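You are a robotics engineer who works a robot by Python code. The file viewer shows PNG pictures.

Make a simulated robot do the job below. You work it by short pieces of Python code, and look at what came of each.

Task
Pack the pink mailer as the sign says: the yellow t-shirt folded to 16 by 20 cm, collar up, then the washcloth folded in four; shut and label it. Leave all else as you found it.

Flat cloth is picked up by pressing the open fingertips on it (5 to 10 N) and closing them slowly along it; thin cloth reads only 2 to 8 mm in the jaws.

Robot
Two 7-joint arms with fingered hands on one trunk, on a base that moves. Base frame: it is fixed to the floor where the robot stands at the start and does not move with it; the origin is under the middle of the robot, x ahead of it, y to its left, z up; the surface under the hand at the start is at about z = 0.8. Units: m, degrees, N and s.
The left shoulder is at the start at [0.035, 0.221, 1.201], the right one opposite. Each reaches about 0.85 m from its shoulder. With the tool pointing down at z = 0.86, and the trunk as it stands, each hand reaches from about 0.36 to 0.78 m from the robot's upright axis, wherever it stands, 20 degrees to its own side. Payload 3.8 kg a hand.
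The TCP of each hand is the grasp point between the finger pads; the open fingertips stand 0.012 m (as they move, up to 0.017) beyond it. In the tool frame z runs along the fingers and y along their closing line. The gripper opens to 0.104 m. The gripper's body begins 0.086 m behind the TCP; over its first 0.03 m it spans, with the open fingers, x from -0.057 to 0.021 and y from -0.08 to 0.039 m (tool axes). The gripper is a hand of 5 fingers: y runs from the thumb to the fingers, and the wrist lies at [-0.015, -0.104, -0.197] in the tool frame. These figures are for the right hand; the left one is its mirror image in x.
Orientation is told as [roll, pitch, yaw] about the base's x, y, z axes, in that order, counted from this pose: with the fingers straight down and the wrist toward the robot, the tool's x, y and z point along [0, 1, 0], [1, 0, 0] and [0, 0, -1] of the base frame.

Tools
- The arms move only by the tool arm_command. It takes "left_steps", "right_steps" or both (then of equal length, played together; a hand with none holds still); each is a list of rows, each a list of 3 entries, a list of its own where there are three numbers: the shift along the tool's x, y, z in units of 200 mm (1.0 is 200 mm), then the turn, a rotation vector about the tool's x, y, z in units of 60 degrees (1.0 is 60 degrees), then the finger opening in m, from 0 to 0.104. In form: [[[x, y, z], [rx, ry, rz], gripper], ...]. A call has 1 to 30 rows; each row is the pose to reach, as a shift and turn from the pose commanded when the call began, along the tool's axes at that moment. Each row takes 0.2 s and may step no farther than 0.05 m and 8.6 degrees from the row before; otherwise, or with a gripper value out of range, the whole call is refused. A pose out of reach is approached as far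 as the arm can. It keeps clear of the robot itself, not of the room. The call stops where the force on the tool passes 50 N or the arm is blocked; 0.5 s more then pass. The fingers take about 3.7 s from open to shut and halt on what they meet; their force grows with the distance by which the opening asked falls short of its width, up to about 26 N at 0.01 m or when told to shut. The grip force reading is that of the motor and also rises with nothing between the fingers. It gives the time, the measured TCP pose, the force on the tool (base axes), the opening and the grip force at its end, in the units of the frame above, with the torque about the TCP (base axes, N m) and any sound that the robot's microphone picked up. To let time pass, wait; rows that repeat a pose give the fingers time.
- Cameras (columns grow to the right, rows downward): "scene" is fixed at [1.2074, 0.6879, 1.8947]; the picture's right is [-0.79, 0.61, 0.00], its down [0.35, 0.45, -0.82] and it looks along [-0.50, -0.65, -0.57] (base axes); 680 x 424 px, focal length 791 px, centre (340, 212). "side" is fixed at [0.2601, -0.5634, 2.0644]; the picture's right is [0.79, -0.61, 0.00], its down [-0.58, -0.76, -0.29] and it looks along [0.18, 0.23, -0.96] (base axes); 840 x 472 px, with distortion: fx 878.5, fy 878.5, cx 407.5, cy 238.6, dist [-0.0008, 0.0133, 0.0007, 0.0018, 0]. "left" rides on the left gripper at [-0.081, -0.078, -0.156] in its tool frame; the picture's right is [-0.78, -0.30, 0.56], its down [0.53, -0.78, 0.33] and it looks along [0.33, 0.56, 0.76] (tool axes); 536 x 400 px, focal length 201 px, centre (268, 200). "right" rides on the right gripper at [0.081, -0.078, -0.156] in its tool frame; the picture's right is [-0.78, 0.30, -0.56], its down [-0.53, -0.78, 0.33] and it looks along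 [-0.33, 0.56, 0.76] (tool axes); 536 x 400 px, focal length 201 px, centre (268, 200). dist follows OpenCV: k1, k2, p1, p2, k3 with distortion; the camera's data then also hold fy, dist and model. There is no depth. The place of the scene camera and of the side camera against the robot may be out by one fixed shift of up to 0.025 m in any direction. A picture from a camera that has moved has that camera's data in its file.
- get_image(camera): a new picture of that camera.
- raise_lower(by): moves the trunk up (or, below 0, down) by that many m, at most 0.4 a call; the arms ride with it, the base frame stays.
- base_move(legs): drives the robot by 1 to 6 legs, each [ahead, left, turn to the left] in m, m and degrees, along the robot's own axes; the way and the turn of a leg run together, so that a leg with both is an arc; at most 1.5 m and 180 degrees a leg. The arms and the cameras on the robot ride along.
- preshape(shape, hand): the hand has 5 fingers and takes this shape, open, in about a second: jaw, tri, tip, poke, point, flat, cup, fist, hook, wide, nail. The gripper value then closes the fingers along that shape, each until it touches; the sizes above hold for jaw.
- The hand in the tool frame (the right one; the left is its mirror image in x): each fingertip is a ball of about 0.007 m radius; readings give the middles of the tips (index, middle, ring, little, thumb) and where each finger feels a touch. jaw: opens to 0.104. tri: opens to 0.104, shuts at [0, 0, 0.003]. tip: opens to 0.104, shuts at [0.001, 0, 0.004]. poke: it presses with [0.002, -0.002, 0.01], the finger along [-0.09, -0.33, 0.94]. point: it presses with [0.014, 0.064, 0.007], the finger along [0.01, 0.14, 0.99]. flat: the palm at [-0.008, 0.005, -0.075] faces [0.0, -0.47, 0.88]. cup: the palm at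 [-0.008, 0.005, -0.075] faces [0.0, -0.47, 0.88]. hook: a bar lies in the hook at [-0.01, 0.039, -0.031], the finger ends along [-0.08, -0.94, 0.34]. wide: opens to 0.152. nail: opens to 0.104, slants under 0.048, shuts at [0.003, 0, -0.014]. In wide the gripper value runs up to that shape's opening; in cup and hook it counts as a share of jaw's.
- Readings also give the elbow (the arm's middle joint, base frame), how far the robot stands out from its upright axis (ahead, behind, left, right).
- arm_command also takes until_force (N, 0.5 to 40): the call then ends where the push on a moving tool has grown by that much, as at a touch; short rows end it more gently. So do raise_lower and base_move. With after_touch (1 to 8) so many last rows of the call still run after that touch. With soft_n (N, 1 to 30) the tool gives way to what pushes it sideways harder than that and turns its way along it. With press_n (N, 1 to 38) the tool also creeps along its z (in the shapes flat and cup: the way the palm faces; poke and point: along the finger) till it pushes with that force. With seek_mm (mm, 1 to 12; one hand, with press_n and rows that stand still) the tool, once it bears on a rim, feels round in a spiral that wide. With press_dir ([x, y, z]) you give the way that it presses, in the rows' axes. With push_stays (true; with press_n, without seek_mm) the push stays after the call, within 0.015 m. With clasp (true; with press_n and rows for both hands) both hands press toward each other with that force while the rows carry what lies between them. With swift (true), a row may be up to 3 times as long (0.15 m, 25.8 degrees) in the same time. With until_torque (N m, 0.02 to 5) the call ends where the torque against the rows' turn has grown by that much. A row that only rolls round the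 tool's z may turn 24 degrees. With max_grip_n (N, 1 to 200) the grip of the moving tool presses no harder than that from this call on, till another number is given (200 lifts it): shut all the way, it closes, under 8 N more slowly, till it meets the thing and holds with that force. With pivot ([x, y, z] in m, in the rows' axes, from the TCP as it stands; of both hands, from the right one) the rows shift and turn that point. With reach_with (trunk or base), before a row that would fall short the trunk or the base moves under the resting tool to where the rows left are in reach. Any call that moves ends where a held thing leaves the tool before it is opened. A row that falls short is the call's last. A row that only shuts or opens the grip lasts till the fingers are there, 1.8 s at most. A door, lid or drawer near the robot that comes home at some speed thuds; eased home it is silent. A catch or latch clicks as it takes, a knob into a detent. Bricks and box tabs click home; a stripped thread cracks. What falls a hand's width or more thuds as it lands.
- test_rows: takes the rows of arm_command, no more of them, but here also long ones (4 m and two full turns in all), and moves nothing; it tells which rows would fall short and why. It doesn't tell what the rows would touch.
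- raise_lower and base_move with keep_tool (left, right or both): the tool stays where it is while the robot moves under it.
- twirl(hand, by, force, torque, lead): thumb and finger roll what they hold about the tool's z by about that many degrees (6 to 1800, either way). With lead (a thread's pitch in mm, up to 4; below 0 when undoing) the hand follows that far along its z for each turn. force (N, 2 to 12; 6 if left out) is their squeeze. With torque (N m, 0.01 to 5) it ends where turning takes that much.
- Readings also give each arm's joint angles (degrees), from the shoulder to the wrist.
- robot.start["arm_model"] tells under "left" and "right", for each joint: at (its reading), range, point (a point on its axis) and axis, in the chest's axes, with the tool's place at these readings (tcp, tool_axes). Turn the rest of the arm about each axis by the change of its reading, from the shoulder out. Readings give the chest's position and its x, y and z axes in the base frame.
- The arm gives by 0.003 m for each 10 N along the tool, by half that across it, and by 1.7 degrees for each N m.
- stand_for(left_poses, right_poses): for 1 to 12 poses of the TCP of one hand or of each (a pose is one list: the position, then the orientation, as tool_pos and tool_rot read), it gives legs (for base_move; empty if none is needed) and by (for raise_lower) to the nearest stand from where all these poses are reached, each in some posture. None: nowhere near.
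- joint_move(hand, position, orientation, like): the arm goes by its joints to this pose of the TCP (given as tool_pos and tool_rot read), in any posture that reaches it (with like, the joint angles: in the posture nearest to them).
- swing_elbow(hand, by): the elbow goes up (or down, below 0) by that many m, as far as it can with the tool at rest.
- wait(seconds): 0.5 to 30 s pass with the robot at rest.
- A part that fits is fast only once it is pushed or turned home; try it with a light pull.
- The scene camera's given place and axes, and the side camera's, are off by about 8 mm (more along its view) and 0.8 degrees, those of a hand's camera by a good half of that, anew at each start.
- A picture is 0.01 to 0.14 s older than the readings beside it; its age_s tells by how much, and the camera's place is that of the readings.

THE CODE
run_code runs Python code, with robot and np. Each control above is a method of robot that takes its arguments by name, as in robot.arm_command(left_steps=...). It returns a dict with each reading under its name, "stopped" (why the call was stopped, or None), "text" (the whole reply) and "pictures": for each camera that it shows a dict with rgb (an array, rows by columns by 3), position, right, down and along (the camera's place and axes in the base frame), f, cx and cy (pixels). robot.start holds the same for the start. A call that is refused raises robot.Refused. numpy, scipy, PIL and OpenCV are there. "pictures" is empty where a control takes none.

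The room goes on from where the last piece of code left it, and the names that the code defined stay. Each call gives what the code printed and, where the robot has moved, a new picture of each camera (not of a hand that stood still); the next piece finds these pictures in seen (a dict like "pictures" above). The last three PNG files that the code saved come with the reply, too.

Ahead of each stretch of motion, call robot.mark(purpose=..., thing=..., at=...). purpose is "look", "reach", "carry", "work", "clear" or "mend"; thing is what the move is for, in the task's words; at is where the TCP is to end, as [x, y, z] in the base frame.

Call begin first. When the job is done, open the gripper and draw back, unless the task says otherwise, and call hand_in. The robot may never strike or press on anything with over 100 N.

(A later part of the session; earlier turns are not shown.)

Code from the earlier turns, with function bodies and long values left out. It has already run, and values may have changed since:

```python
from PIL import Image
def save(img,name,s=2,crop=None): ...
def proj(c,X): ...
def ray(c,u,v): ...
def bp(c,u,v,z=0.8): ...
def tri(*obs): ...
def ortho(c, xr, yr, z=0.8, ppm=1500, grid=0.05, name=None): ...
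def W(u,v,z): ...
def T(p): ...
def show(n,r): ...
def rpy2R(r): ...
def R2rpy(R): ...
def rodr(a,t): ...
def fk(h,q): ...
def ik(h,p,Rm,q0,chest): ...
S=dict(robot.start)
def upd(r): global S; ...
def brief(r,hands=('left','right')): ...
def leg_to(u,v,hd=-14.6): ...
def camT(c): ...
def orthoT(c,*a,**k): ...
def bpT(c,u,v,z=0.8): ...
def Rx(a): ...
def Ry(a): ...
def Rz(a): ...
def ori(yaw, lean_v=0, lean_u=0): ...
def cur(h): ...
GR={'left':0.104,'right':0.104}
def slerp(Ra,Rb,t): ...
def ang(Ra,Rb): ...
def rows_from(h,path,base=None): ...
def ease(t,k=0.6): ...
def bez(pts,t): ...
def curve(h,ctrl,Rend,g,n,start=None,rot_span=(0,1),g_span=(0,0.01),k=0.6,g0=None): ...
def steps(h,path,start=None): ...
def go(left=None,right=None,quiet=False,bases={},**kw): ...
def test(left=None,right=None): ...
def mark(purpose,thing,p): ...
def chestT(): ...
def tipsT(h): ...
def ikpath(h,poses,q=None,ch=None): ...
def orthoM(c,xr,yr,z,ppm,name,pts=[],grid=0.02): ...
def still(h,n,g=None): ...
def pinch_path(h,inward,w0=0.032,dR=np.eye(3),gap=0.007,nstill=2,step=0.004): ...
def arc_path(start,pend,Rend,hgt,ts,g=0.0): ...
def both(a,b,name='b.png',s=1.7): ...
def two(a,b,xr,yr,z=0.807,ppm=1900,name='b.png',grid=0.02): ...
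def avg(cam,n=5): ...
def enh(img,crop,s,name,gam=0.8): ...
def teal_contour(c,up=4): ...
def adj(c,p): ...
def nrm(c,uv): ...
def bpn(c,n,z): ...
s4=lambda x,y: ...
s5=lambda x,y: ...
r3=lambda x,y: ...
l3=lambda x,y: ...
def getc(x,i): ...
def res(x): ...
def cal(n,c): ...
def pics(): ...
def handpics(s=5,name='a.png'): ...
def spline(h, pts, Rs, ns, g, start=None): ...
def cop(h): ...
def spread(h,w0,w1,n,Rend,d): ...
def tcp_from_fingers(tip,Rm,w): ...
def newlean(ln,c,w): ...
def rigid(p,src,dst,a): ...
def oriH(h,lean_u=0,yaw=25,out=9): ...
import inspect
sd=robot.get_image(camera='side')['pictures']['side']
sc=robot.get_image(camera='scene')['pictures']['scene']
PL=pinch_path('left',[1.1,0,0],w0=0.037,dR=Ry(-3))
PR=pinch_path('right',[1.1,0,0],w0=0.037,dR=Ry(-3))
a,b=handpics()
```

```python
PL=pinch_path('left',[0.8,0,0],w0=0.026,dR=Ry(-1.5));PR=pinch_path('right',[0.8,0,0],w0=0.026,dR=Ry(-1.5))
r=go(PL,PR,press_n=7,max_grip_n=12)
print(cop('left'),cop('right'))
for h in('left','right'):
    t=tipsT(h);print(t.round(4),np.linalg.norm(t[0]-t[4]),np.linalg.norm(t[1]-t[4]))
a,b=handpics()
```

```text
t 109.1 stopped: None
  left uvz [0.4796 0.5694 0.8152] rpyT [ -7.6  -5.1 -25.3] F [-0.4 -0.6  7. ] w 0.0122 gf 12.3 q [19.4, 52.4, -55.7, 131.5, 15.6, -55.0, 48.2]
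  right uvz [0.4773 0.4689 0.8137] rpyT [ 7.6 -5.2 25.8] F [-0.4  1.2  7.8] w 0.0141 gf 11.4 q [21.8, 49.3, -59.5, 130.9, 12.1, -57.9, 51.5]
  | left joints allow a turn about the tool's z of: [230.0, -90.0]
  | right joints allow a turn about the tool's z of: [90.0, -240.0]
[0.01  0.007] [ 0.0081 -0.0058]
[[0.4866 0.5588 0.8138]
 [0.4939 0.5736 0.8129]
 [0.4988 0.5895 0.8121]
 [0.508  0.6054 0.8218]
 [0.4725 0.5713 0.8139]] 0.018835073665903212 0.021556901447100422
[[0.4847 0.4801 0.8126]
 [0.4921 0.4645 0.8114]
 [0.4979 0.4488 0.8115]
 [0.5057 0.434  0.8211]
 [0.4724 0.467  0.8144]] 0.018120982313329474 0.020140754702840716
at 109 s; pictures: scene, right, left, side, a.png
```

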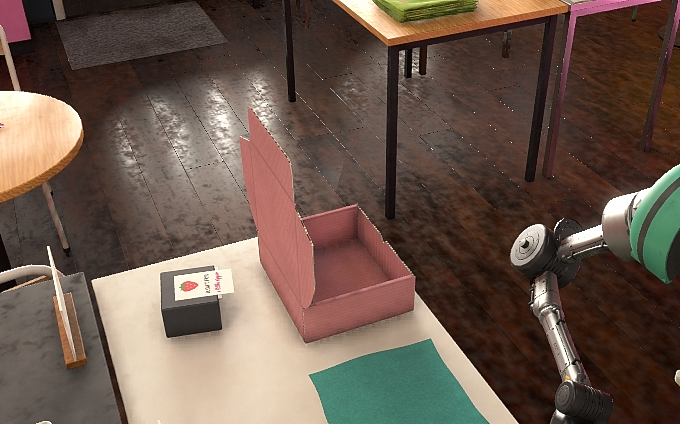

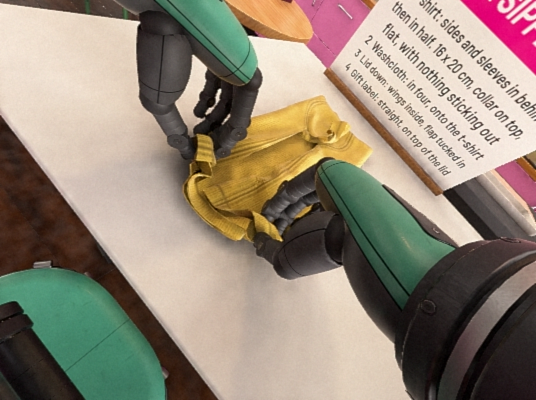

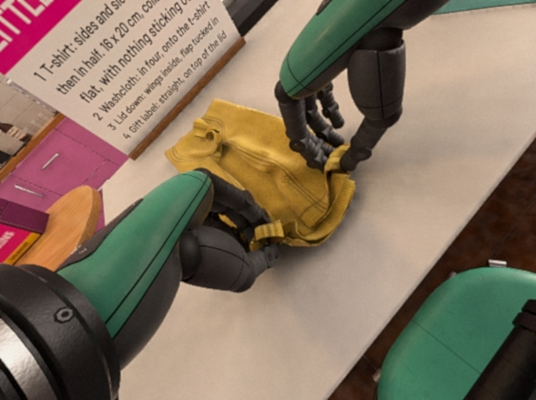

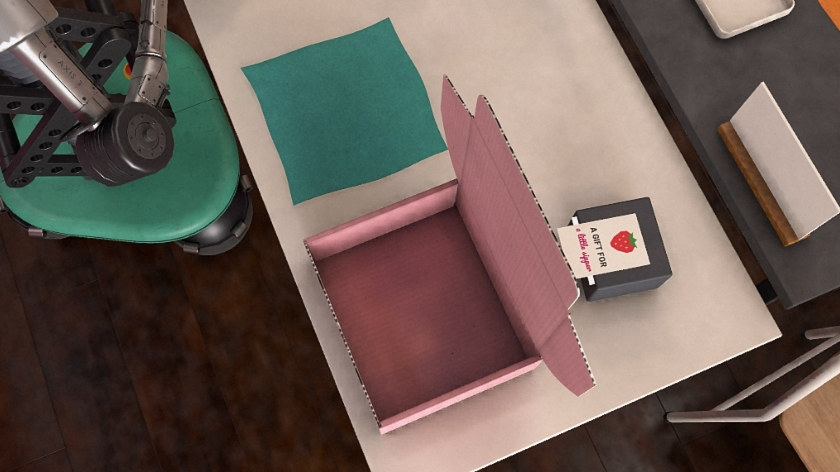

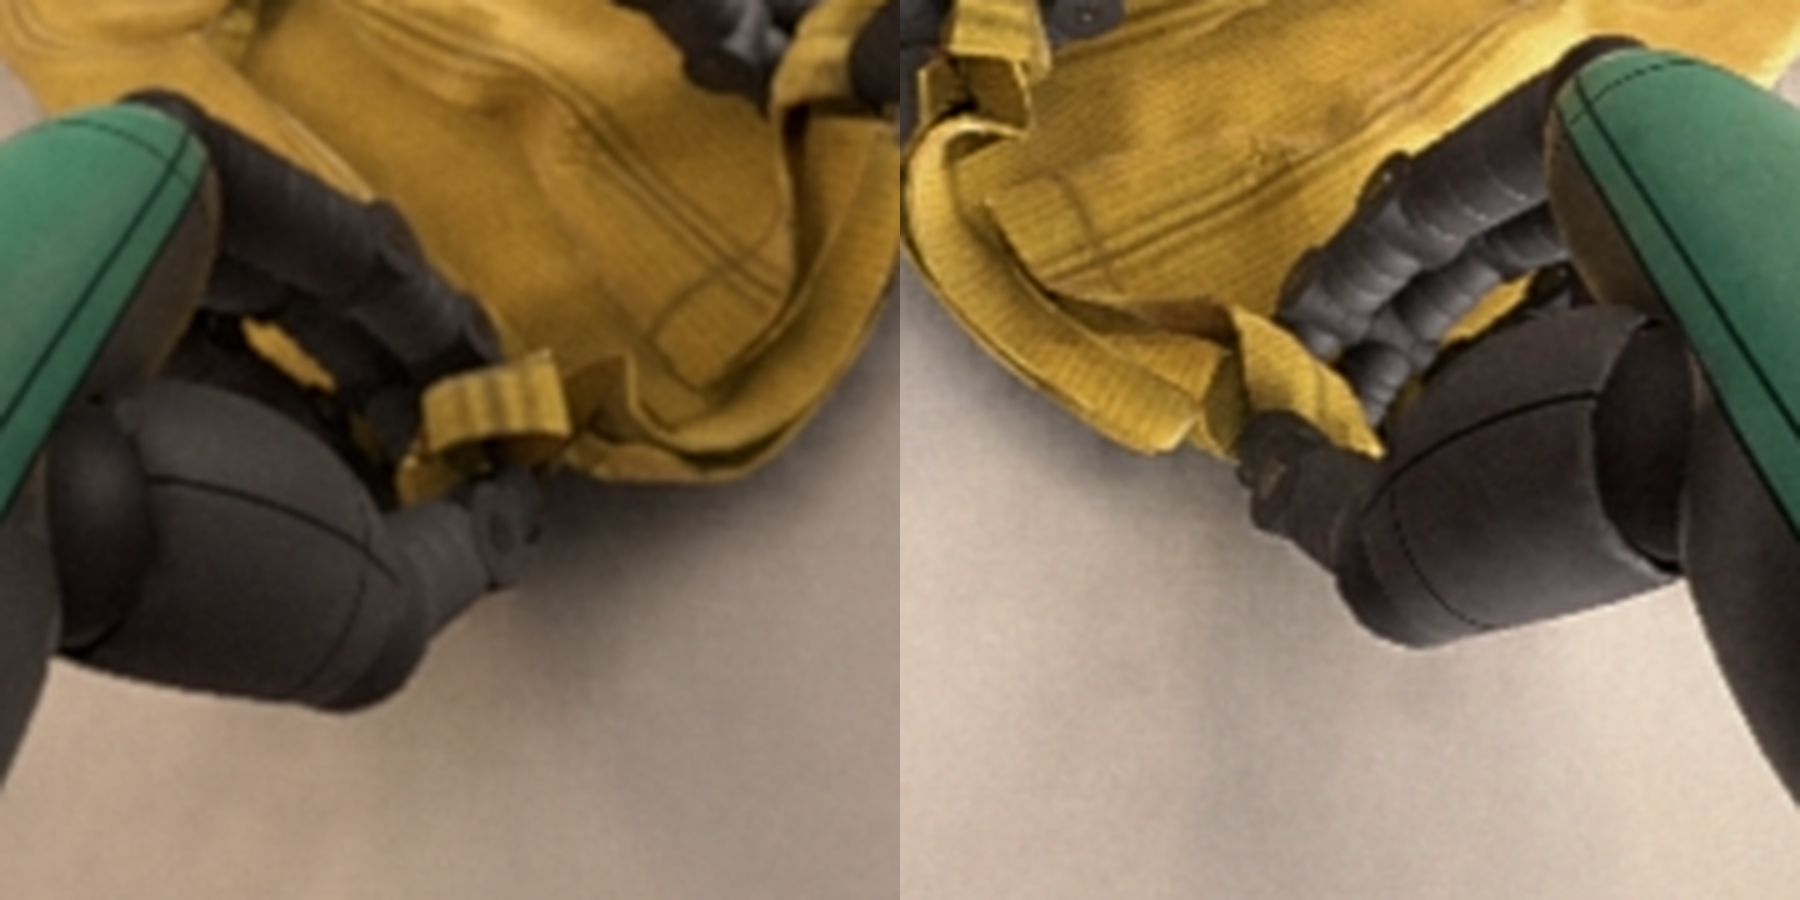

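```python
mark('work','yellow t-shirt fold in half',(0.777,0.574,0.835))
u0=0.480
def foldpath(h,vias,leans,ns,vs):
    pts=[(u0+d,v,0.815+H) for (d,H),v in zip(vias,vs)]
    return spline(h,pts,[oriH(h,l) for l in leans],ns,0.0)
vias=[(0.004,0.014),(0.02,0.042),(0.07,0.092)]
PL=foldpath('left',vias,[-1,0,3],[2,2,3],[0.570,0.571,0.573]);PR=foldpath('right',vias,[-1,0,3],[2,2,3],[0.468,0.467,0.466])
print(steps('left',PL),steps('right',PR))
r=go(PL,PR)
for h in('left','right'):
    t=tipsT(h);print(np.linalg.norm(t[0]-t[4]),np.linalg.norm(t[1]-t[4]))
a,b=handpics(); both(a,b)
```

```text
(np.float64(0.0252), np.float64(1.0)) (np.float64(0.0253), np.float64(1.0))
t 111.7 stopped: None
  left uvz [0.5508 0.5743 0.9033] rpyT [ -9.3  -1.  -25.3] F [-0.1 -0.7  0.3] w 0.0106 gf 11.8 q [36.8, 47.4, -48.5, 126.3, 41.4, -68.1, 38.8]
  right uvz [0.5515 0.4642 0.9021] rpyT [ 9.5 -0.9 24.8] F [ 0.   0.3 -0.1] w 0.0099 gf 11.8 q [38.0, 44.2, -50.8, 125.9, 37.8, -70.3, 42.5]
  | left joints allow a turn about the tool's z of: [210.0, -60.0]
  | right joints allow a turn about the tool's z of: [60.0, -210.0]
0.017847688926020584 0.02105540310704127
0.01775302791075371 0.02096926322024692
at 112 s; pictures: scene, right, left, side, a.png, b.png
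```

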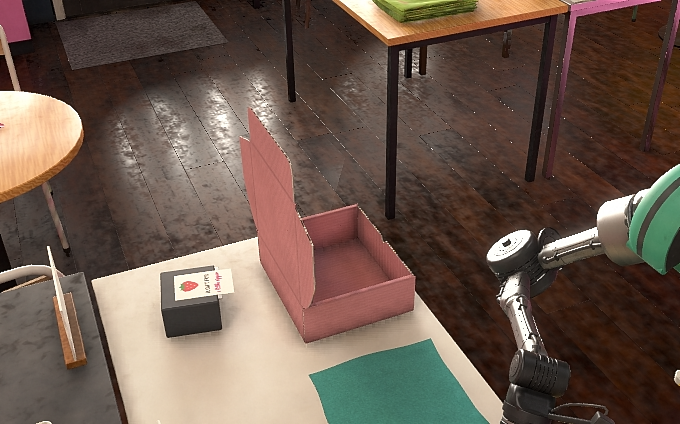

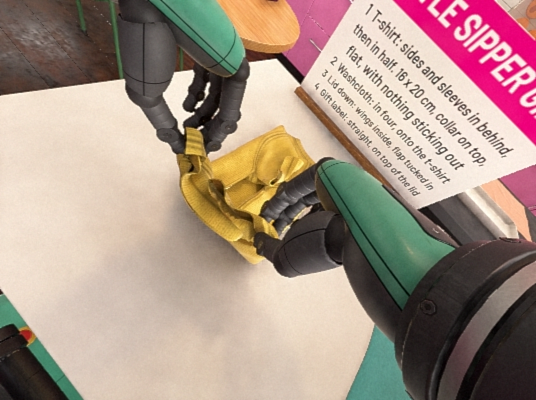

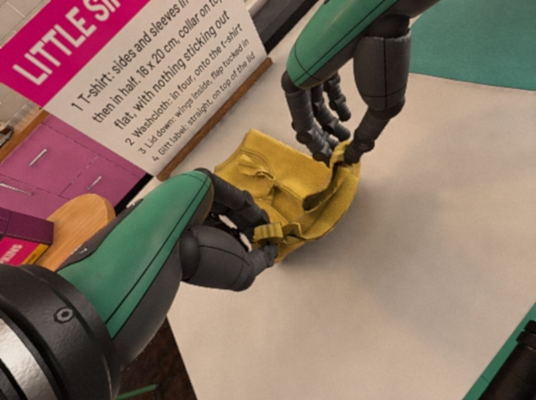

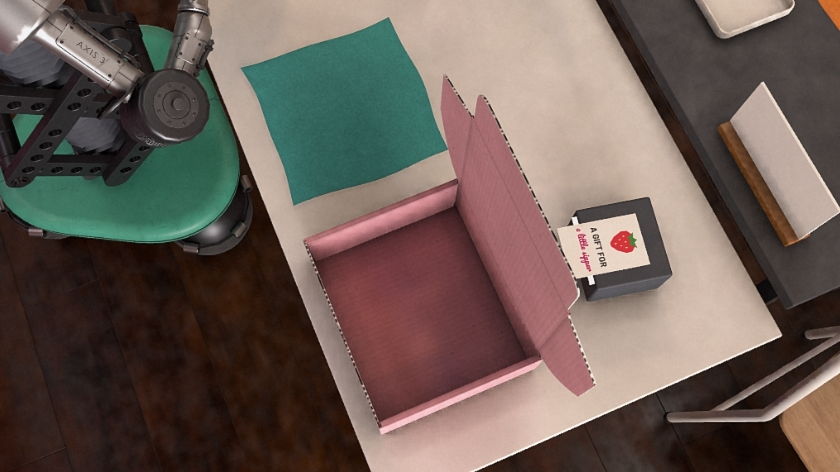

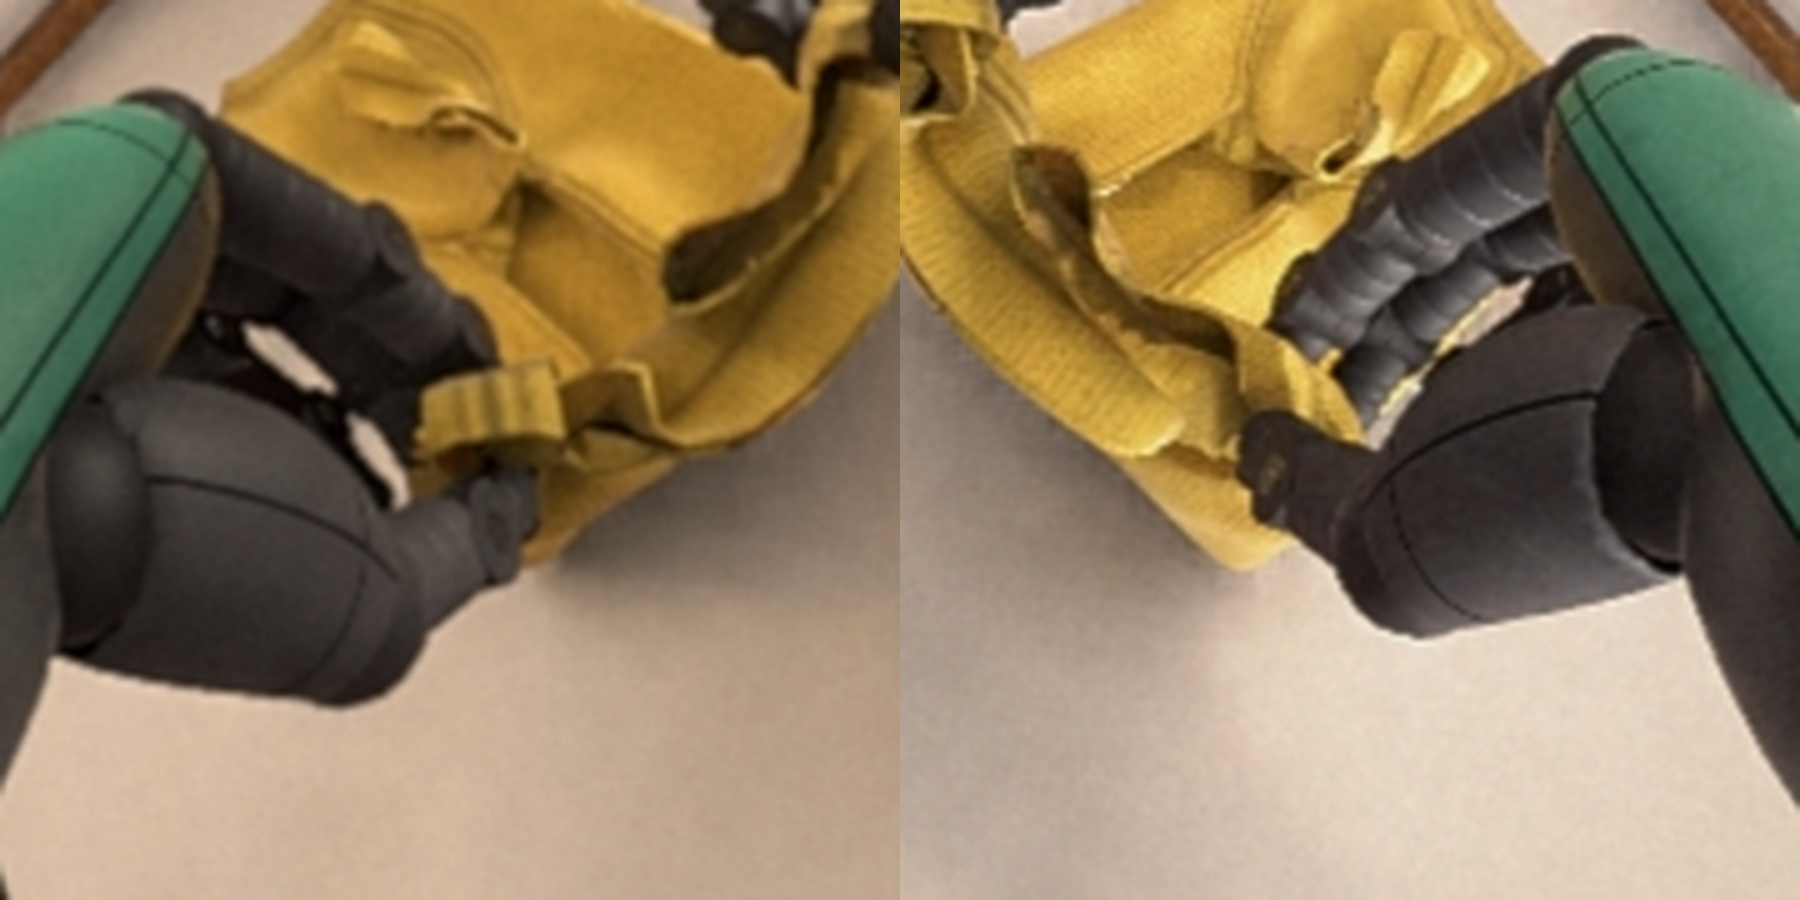

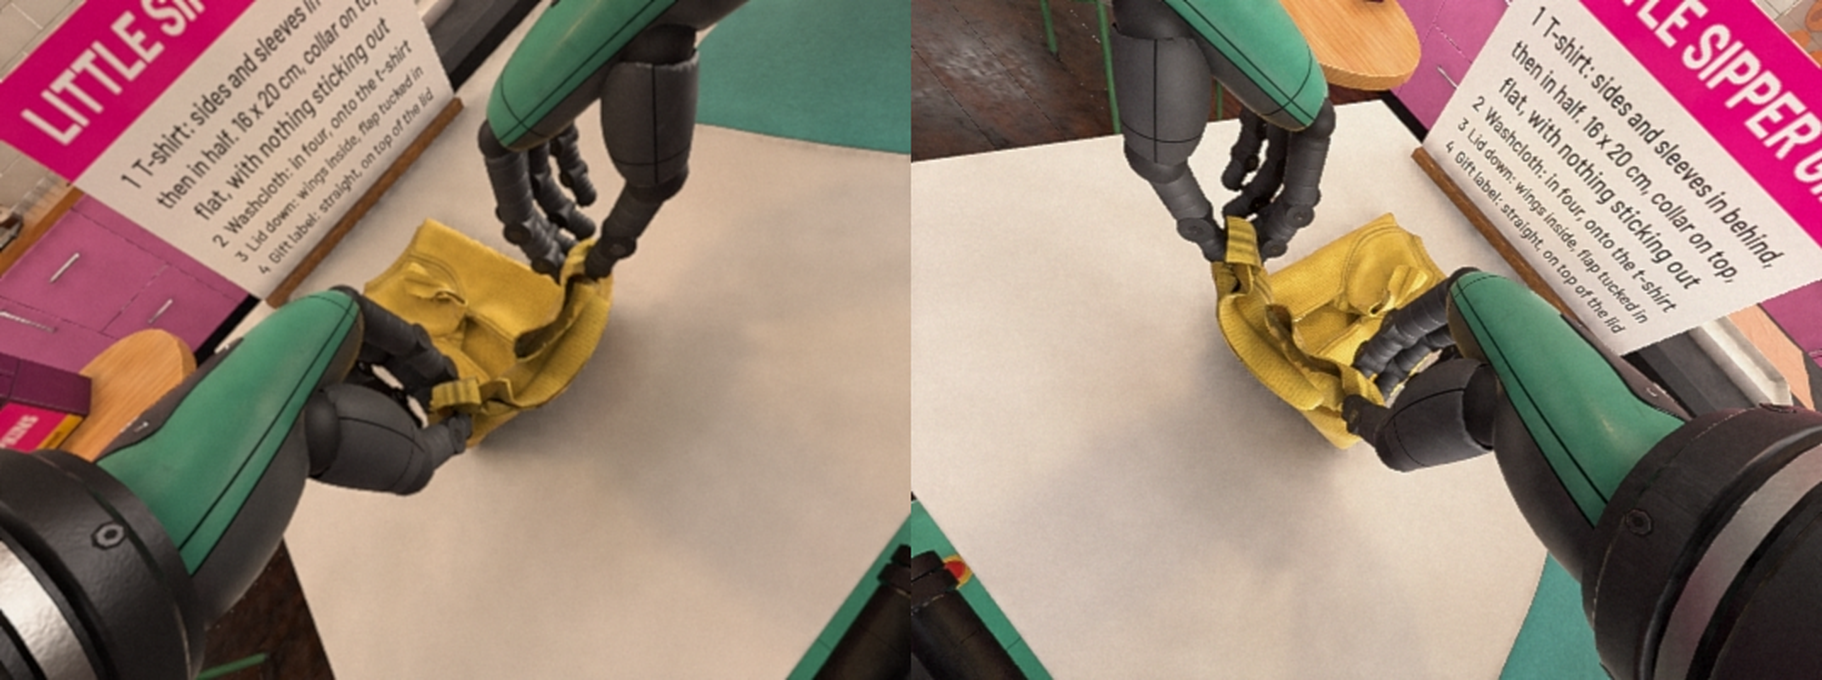

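```python
two(a,b,(0.52,0.90),(0.38,0.66),z=0.806,ppm=2400)
```

```text
at 112 s; pictures: b.png
```

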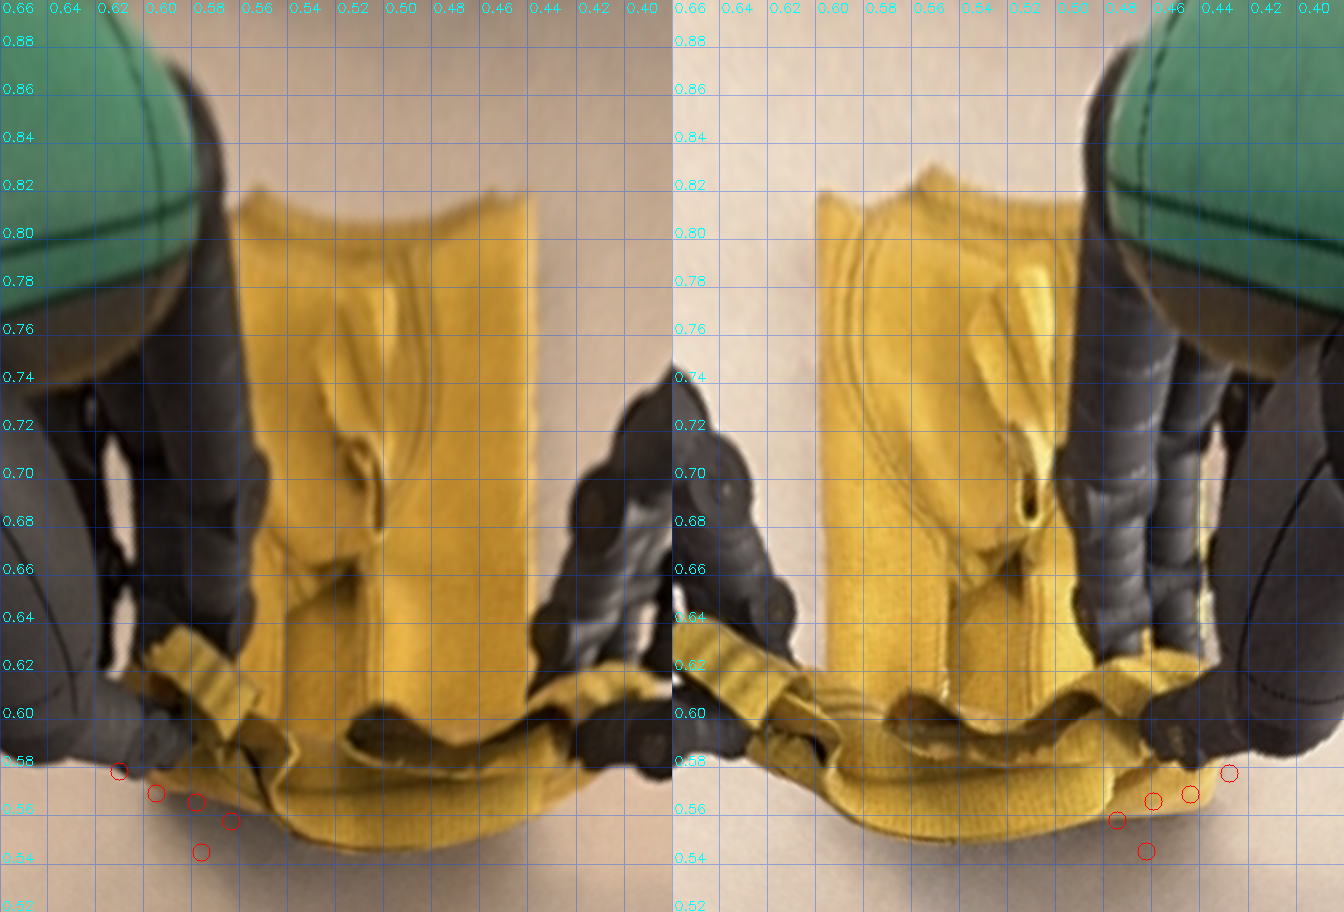

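```python
vias=[(0.12,0.135),(0.165,0.148),(0.21,0.125),(0.255,0.075)]
PL=foldpath('left',vias,[5,8,10,13],[3,2,2,3],[0.5745,0.575,0.575,0.575]);PR=foldpath('right',vias,[5,8,10,13],[3,2,2,3],[0.463,0.462,0.461,0.461])
print(steps('left',PL),steps('right',PR))
test(PL,PR)
r=go(PL,PR)
for h in('left','right'):
    t=tipsT(h);print(np.linalg.norm(t[0]-t[4]),np.linalg.norm(t[1]-t[4]))
a,b=handpics(); two(a,b,(0.56,0.90),(0.38,0.66),z=0.812,ppm=2400)
```

```text
(np.float64(0.026), np.float64(1.5)) (np.float64(0.026), np.float64(1.5))
every row is in reach
left fingertips at the last pose, as now bent (base frame): [[0.86, 0.36, 0.886], [0.87, 0.372, 0.882], [0.879, 0.387, 0.882], [0.893, 0.398, 0.889], [0.851, 0.375, 0.889]]
right fingertips at the last pose, as now bent (base frame): [[0.836, 0.27, 0.886], [0.84, 0.254, 0.883], [0.838, 0.237, 0.883], [0.845, 0.22, 0.89], [0.821, 0.261, 0.89]]
t 114.4 stopped: None
  left uvz [0.7341 0.5752 0.8892] rpyT [-13.9   7.6 -26.9] F [ 0.1 -0.2  0.2] w 0.0106 gf 11.8 q [59.5, 21.4, -48.4, 69.3, 59.0, -69.0, 8.8]
  right uvz [0.734  0.461  0.8896] rpyT [13.4  7.9 26.9] F [-0.   0.5  0. ] w 0.0087 gf 12.0 q [60.0, 20.8, -49.8, 70.0, 57.5, -68.9, 12.3]
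  | left joints allow a turn about the tool's z of: [50.0, -90.0]
  | right joints allow a turn about the tool's z of: [90.0, -50.0]
0.019053083739909365 0.022044727260730652
0.01903549316408688 0.0204829197137517
at 115 s; pictures: scene, right, left, side, a.png, b.png
```

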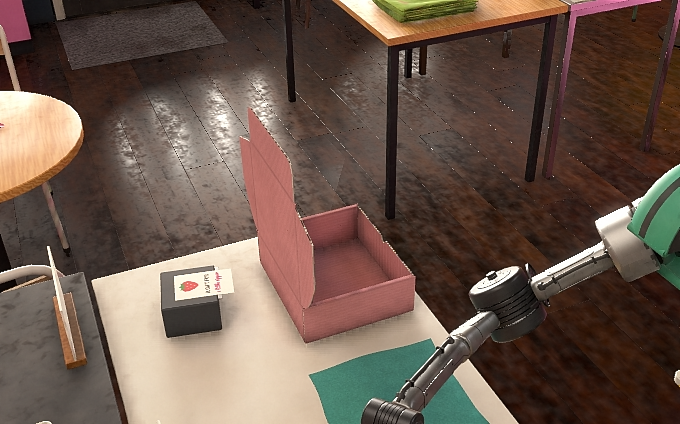

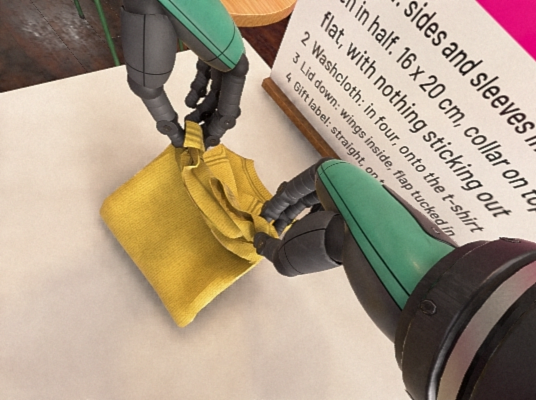

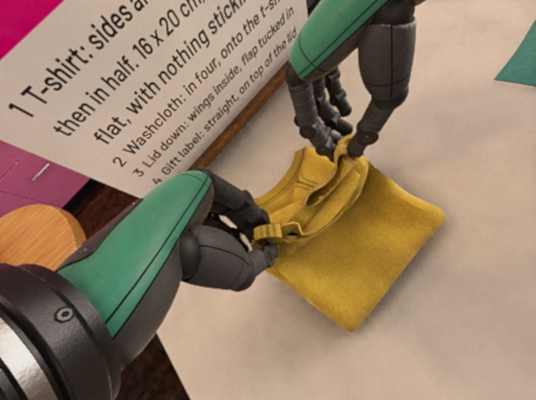

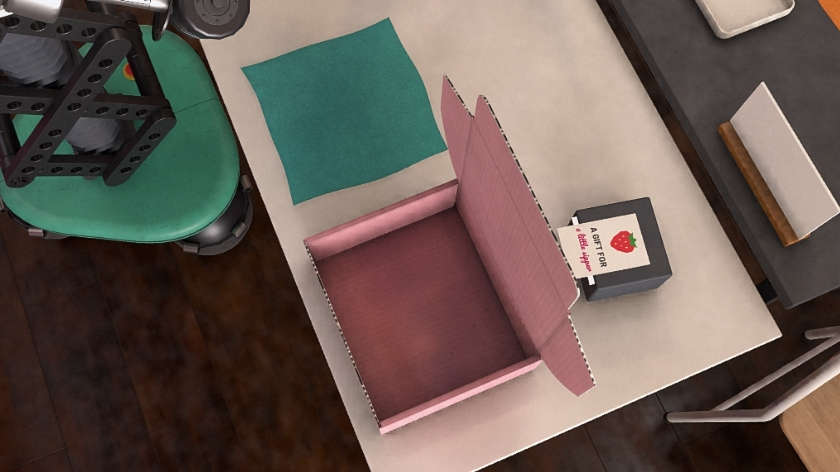

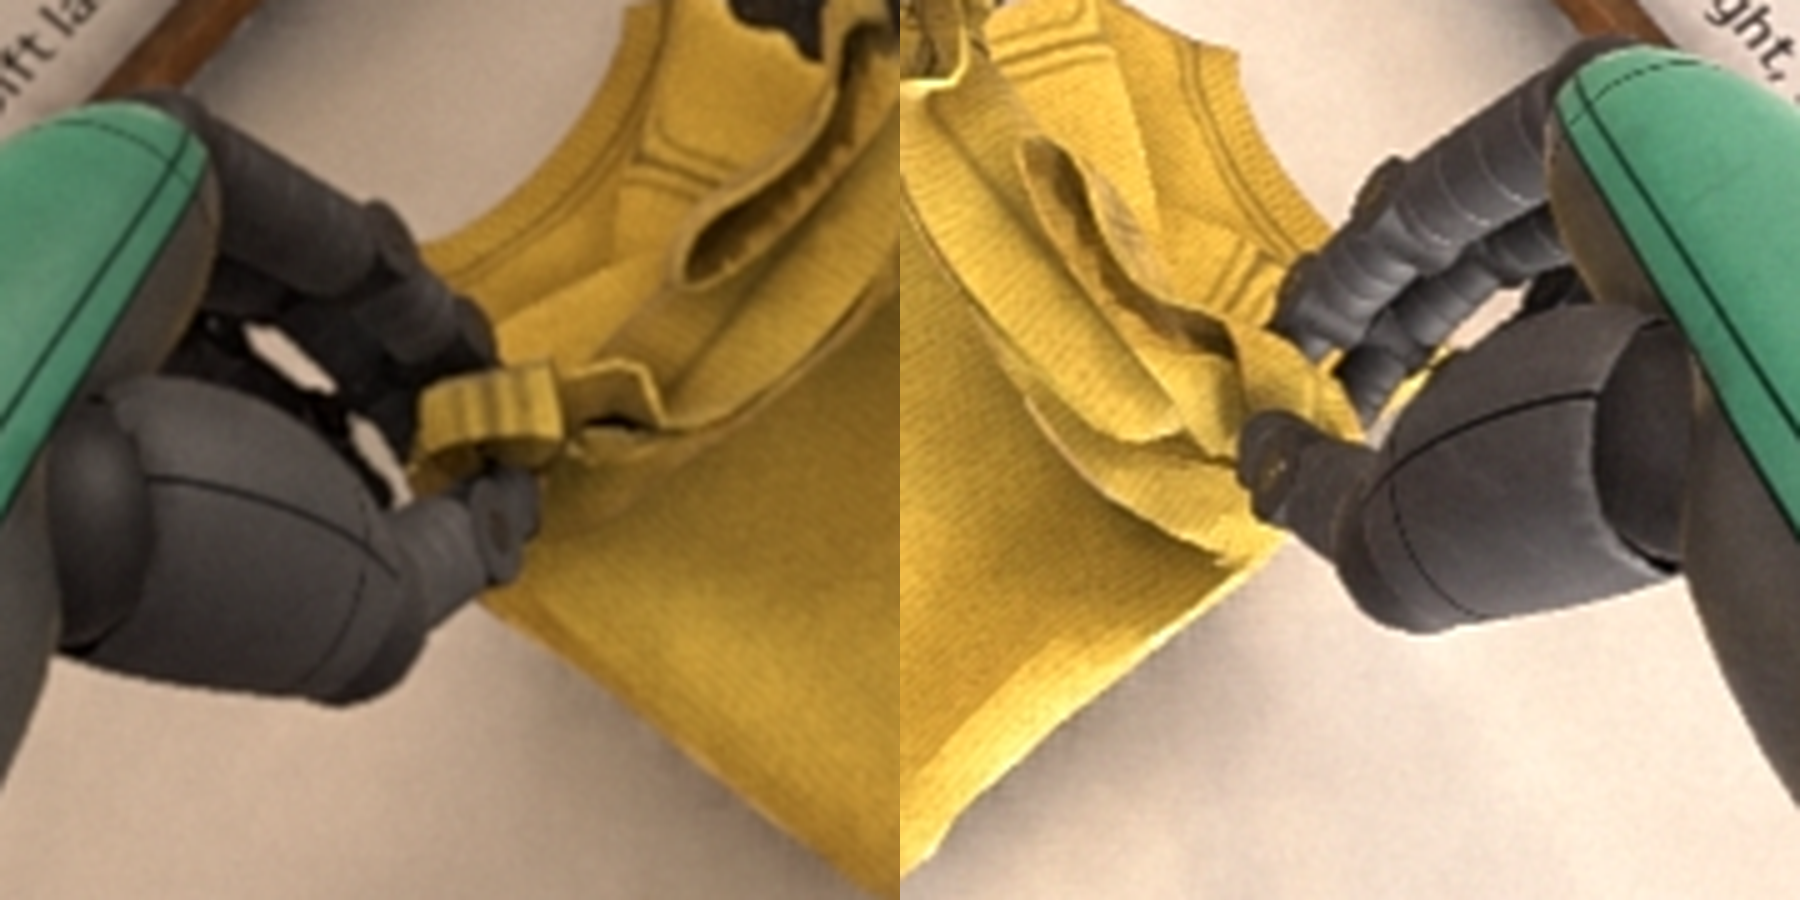

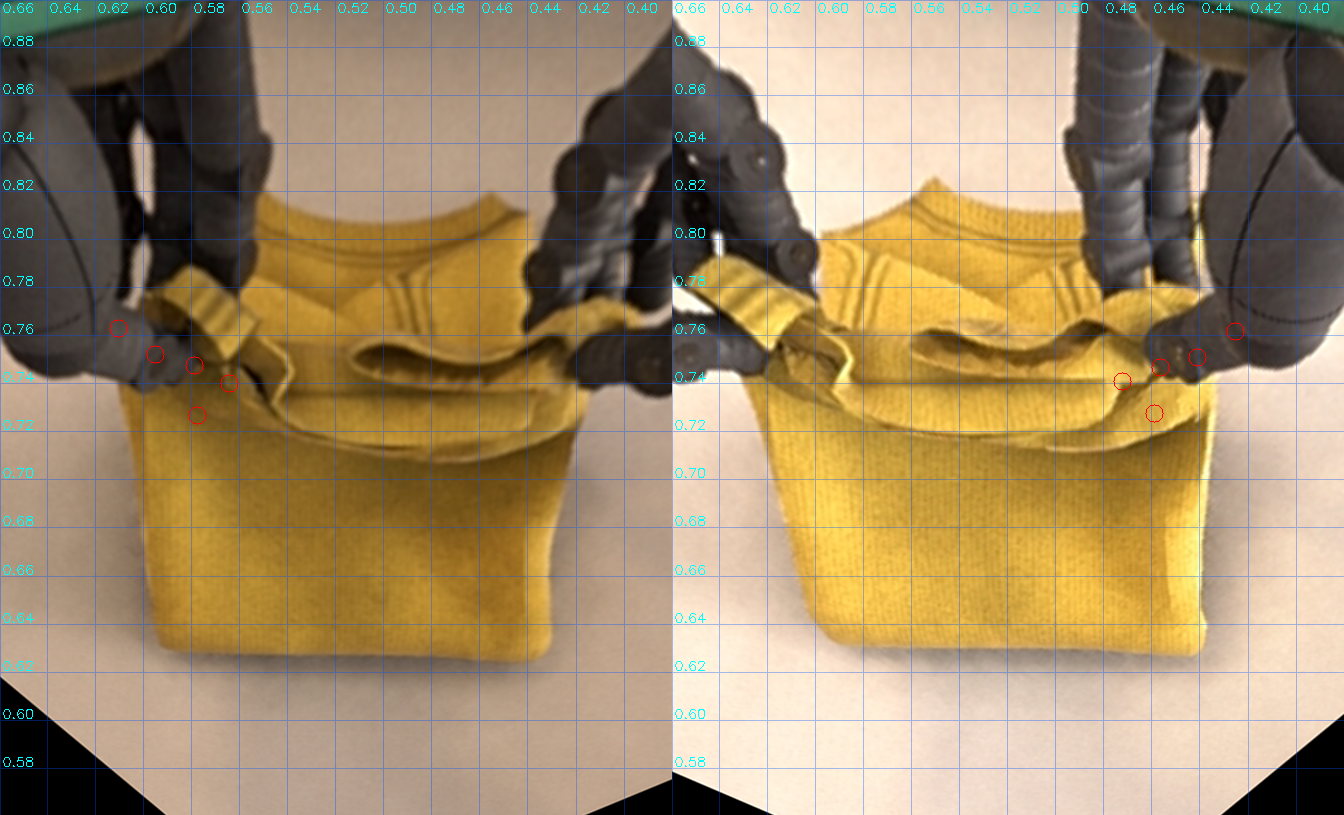

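```python
def layP(h,v):
    P=spline(h,[(0.752,v,0.864),(0.764,v,0.838)],[oriH(h,15),oriH(h,16)],[2,3],0.0)
    p,Rm,_=P[-1]
    P+=[(p,Rm,0.024)]
    Q=spline(h,[(0.785,v,0.836),(0.812,v,0.838),(0.815,v,0.862),(0.77,v,0.905)],[oriH(h,13),oriH(h,8),oriH(h,5),oriH(h,5)],[2,3,2,3],0.024,start=(p,Rm))
    return P,Q
PL,QL=layP('left',0.575);PR,QR=layP('right',0.461)
print(steps('left',PL+QL),steps('right',PR+QR))
test(PL+QL,PR+QR)
```

```text
(np.float64(0.0239), np.float64(1.7)) (np.float64(0.0239), np.float64(1.7))
every row is in reach
left fingertips at the last pose, as now bent (base frame): [[0.895, 0.35, 0.903], [0.906, 0.363, 0.9], [0.914, 0.378, 0.9], [0.927, 0.39, 0.909], [0.885, 0.366, 0.904]]
right fingertips at the last pose, as now bent (base frame): [[0.871, 0.261, 0.903], [0.875, 0.244, 0.9], [0.874, 0.227, 0.9], [0.879, 0.21, 0.909], [0.856, 0.252, 0.905]]
at 115 s; pictures: scene, side
```

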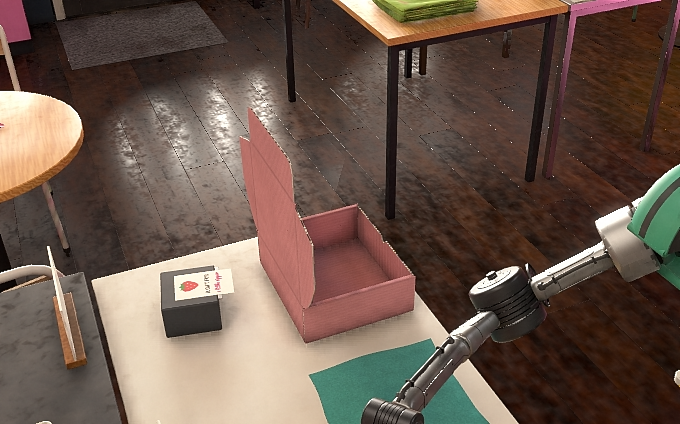

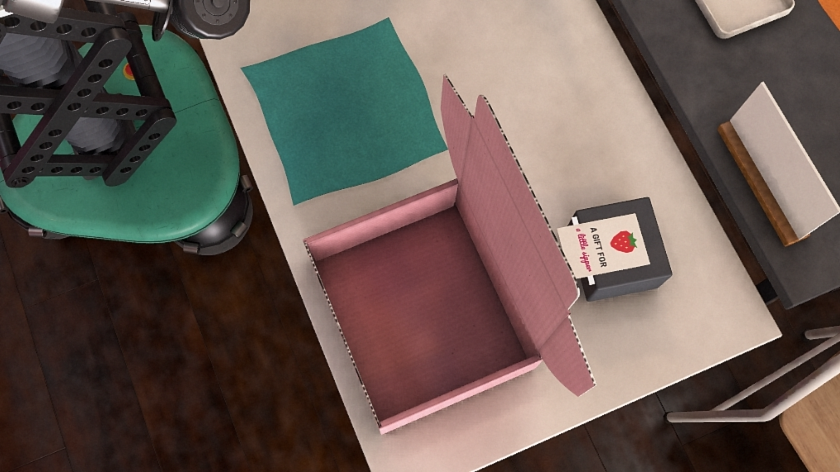

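```python
mark('work','yellow t-shirt fold in half',(0.764,0.575,0.838))
r=go(PL,PR)
a,b=handpics(); two(a,b,(0.56,0.90),(0.38,0.66),z=0.815,ppm=2400)
```

```text
t 117.2 stopped: None
  left uvz [0.765  0.5752 0.8371] rpyT [-15.1  10.7 -27.5] F [ 0.1 -0.1  0.2] w 0.0236 gf 0.0 q [63.9, 11.1, -48.4, 44.4, 61.3, -64.0, -3.8]
  right uvz [0.7646 0.4615 0.8383] rpyT [15.5 10.4 27.7] F [ 0.4 -0.2 -0.3] w 0.0236 gf 0.1 q [63.4, 11.2, -49.2, 46.2, 60.8, -63.3, -0.6]
  | left joints allow a turn about the tool's z of: [20.0, -70.0]
  | right joints allow a turn about the tool's z of: [70.0, -20.0]
at 117 s; pictures: scene, right, left, side, a.png, b.png
```

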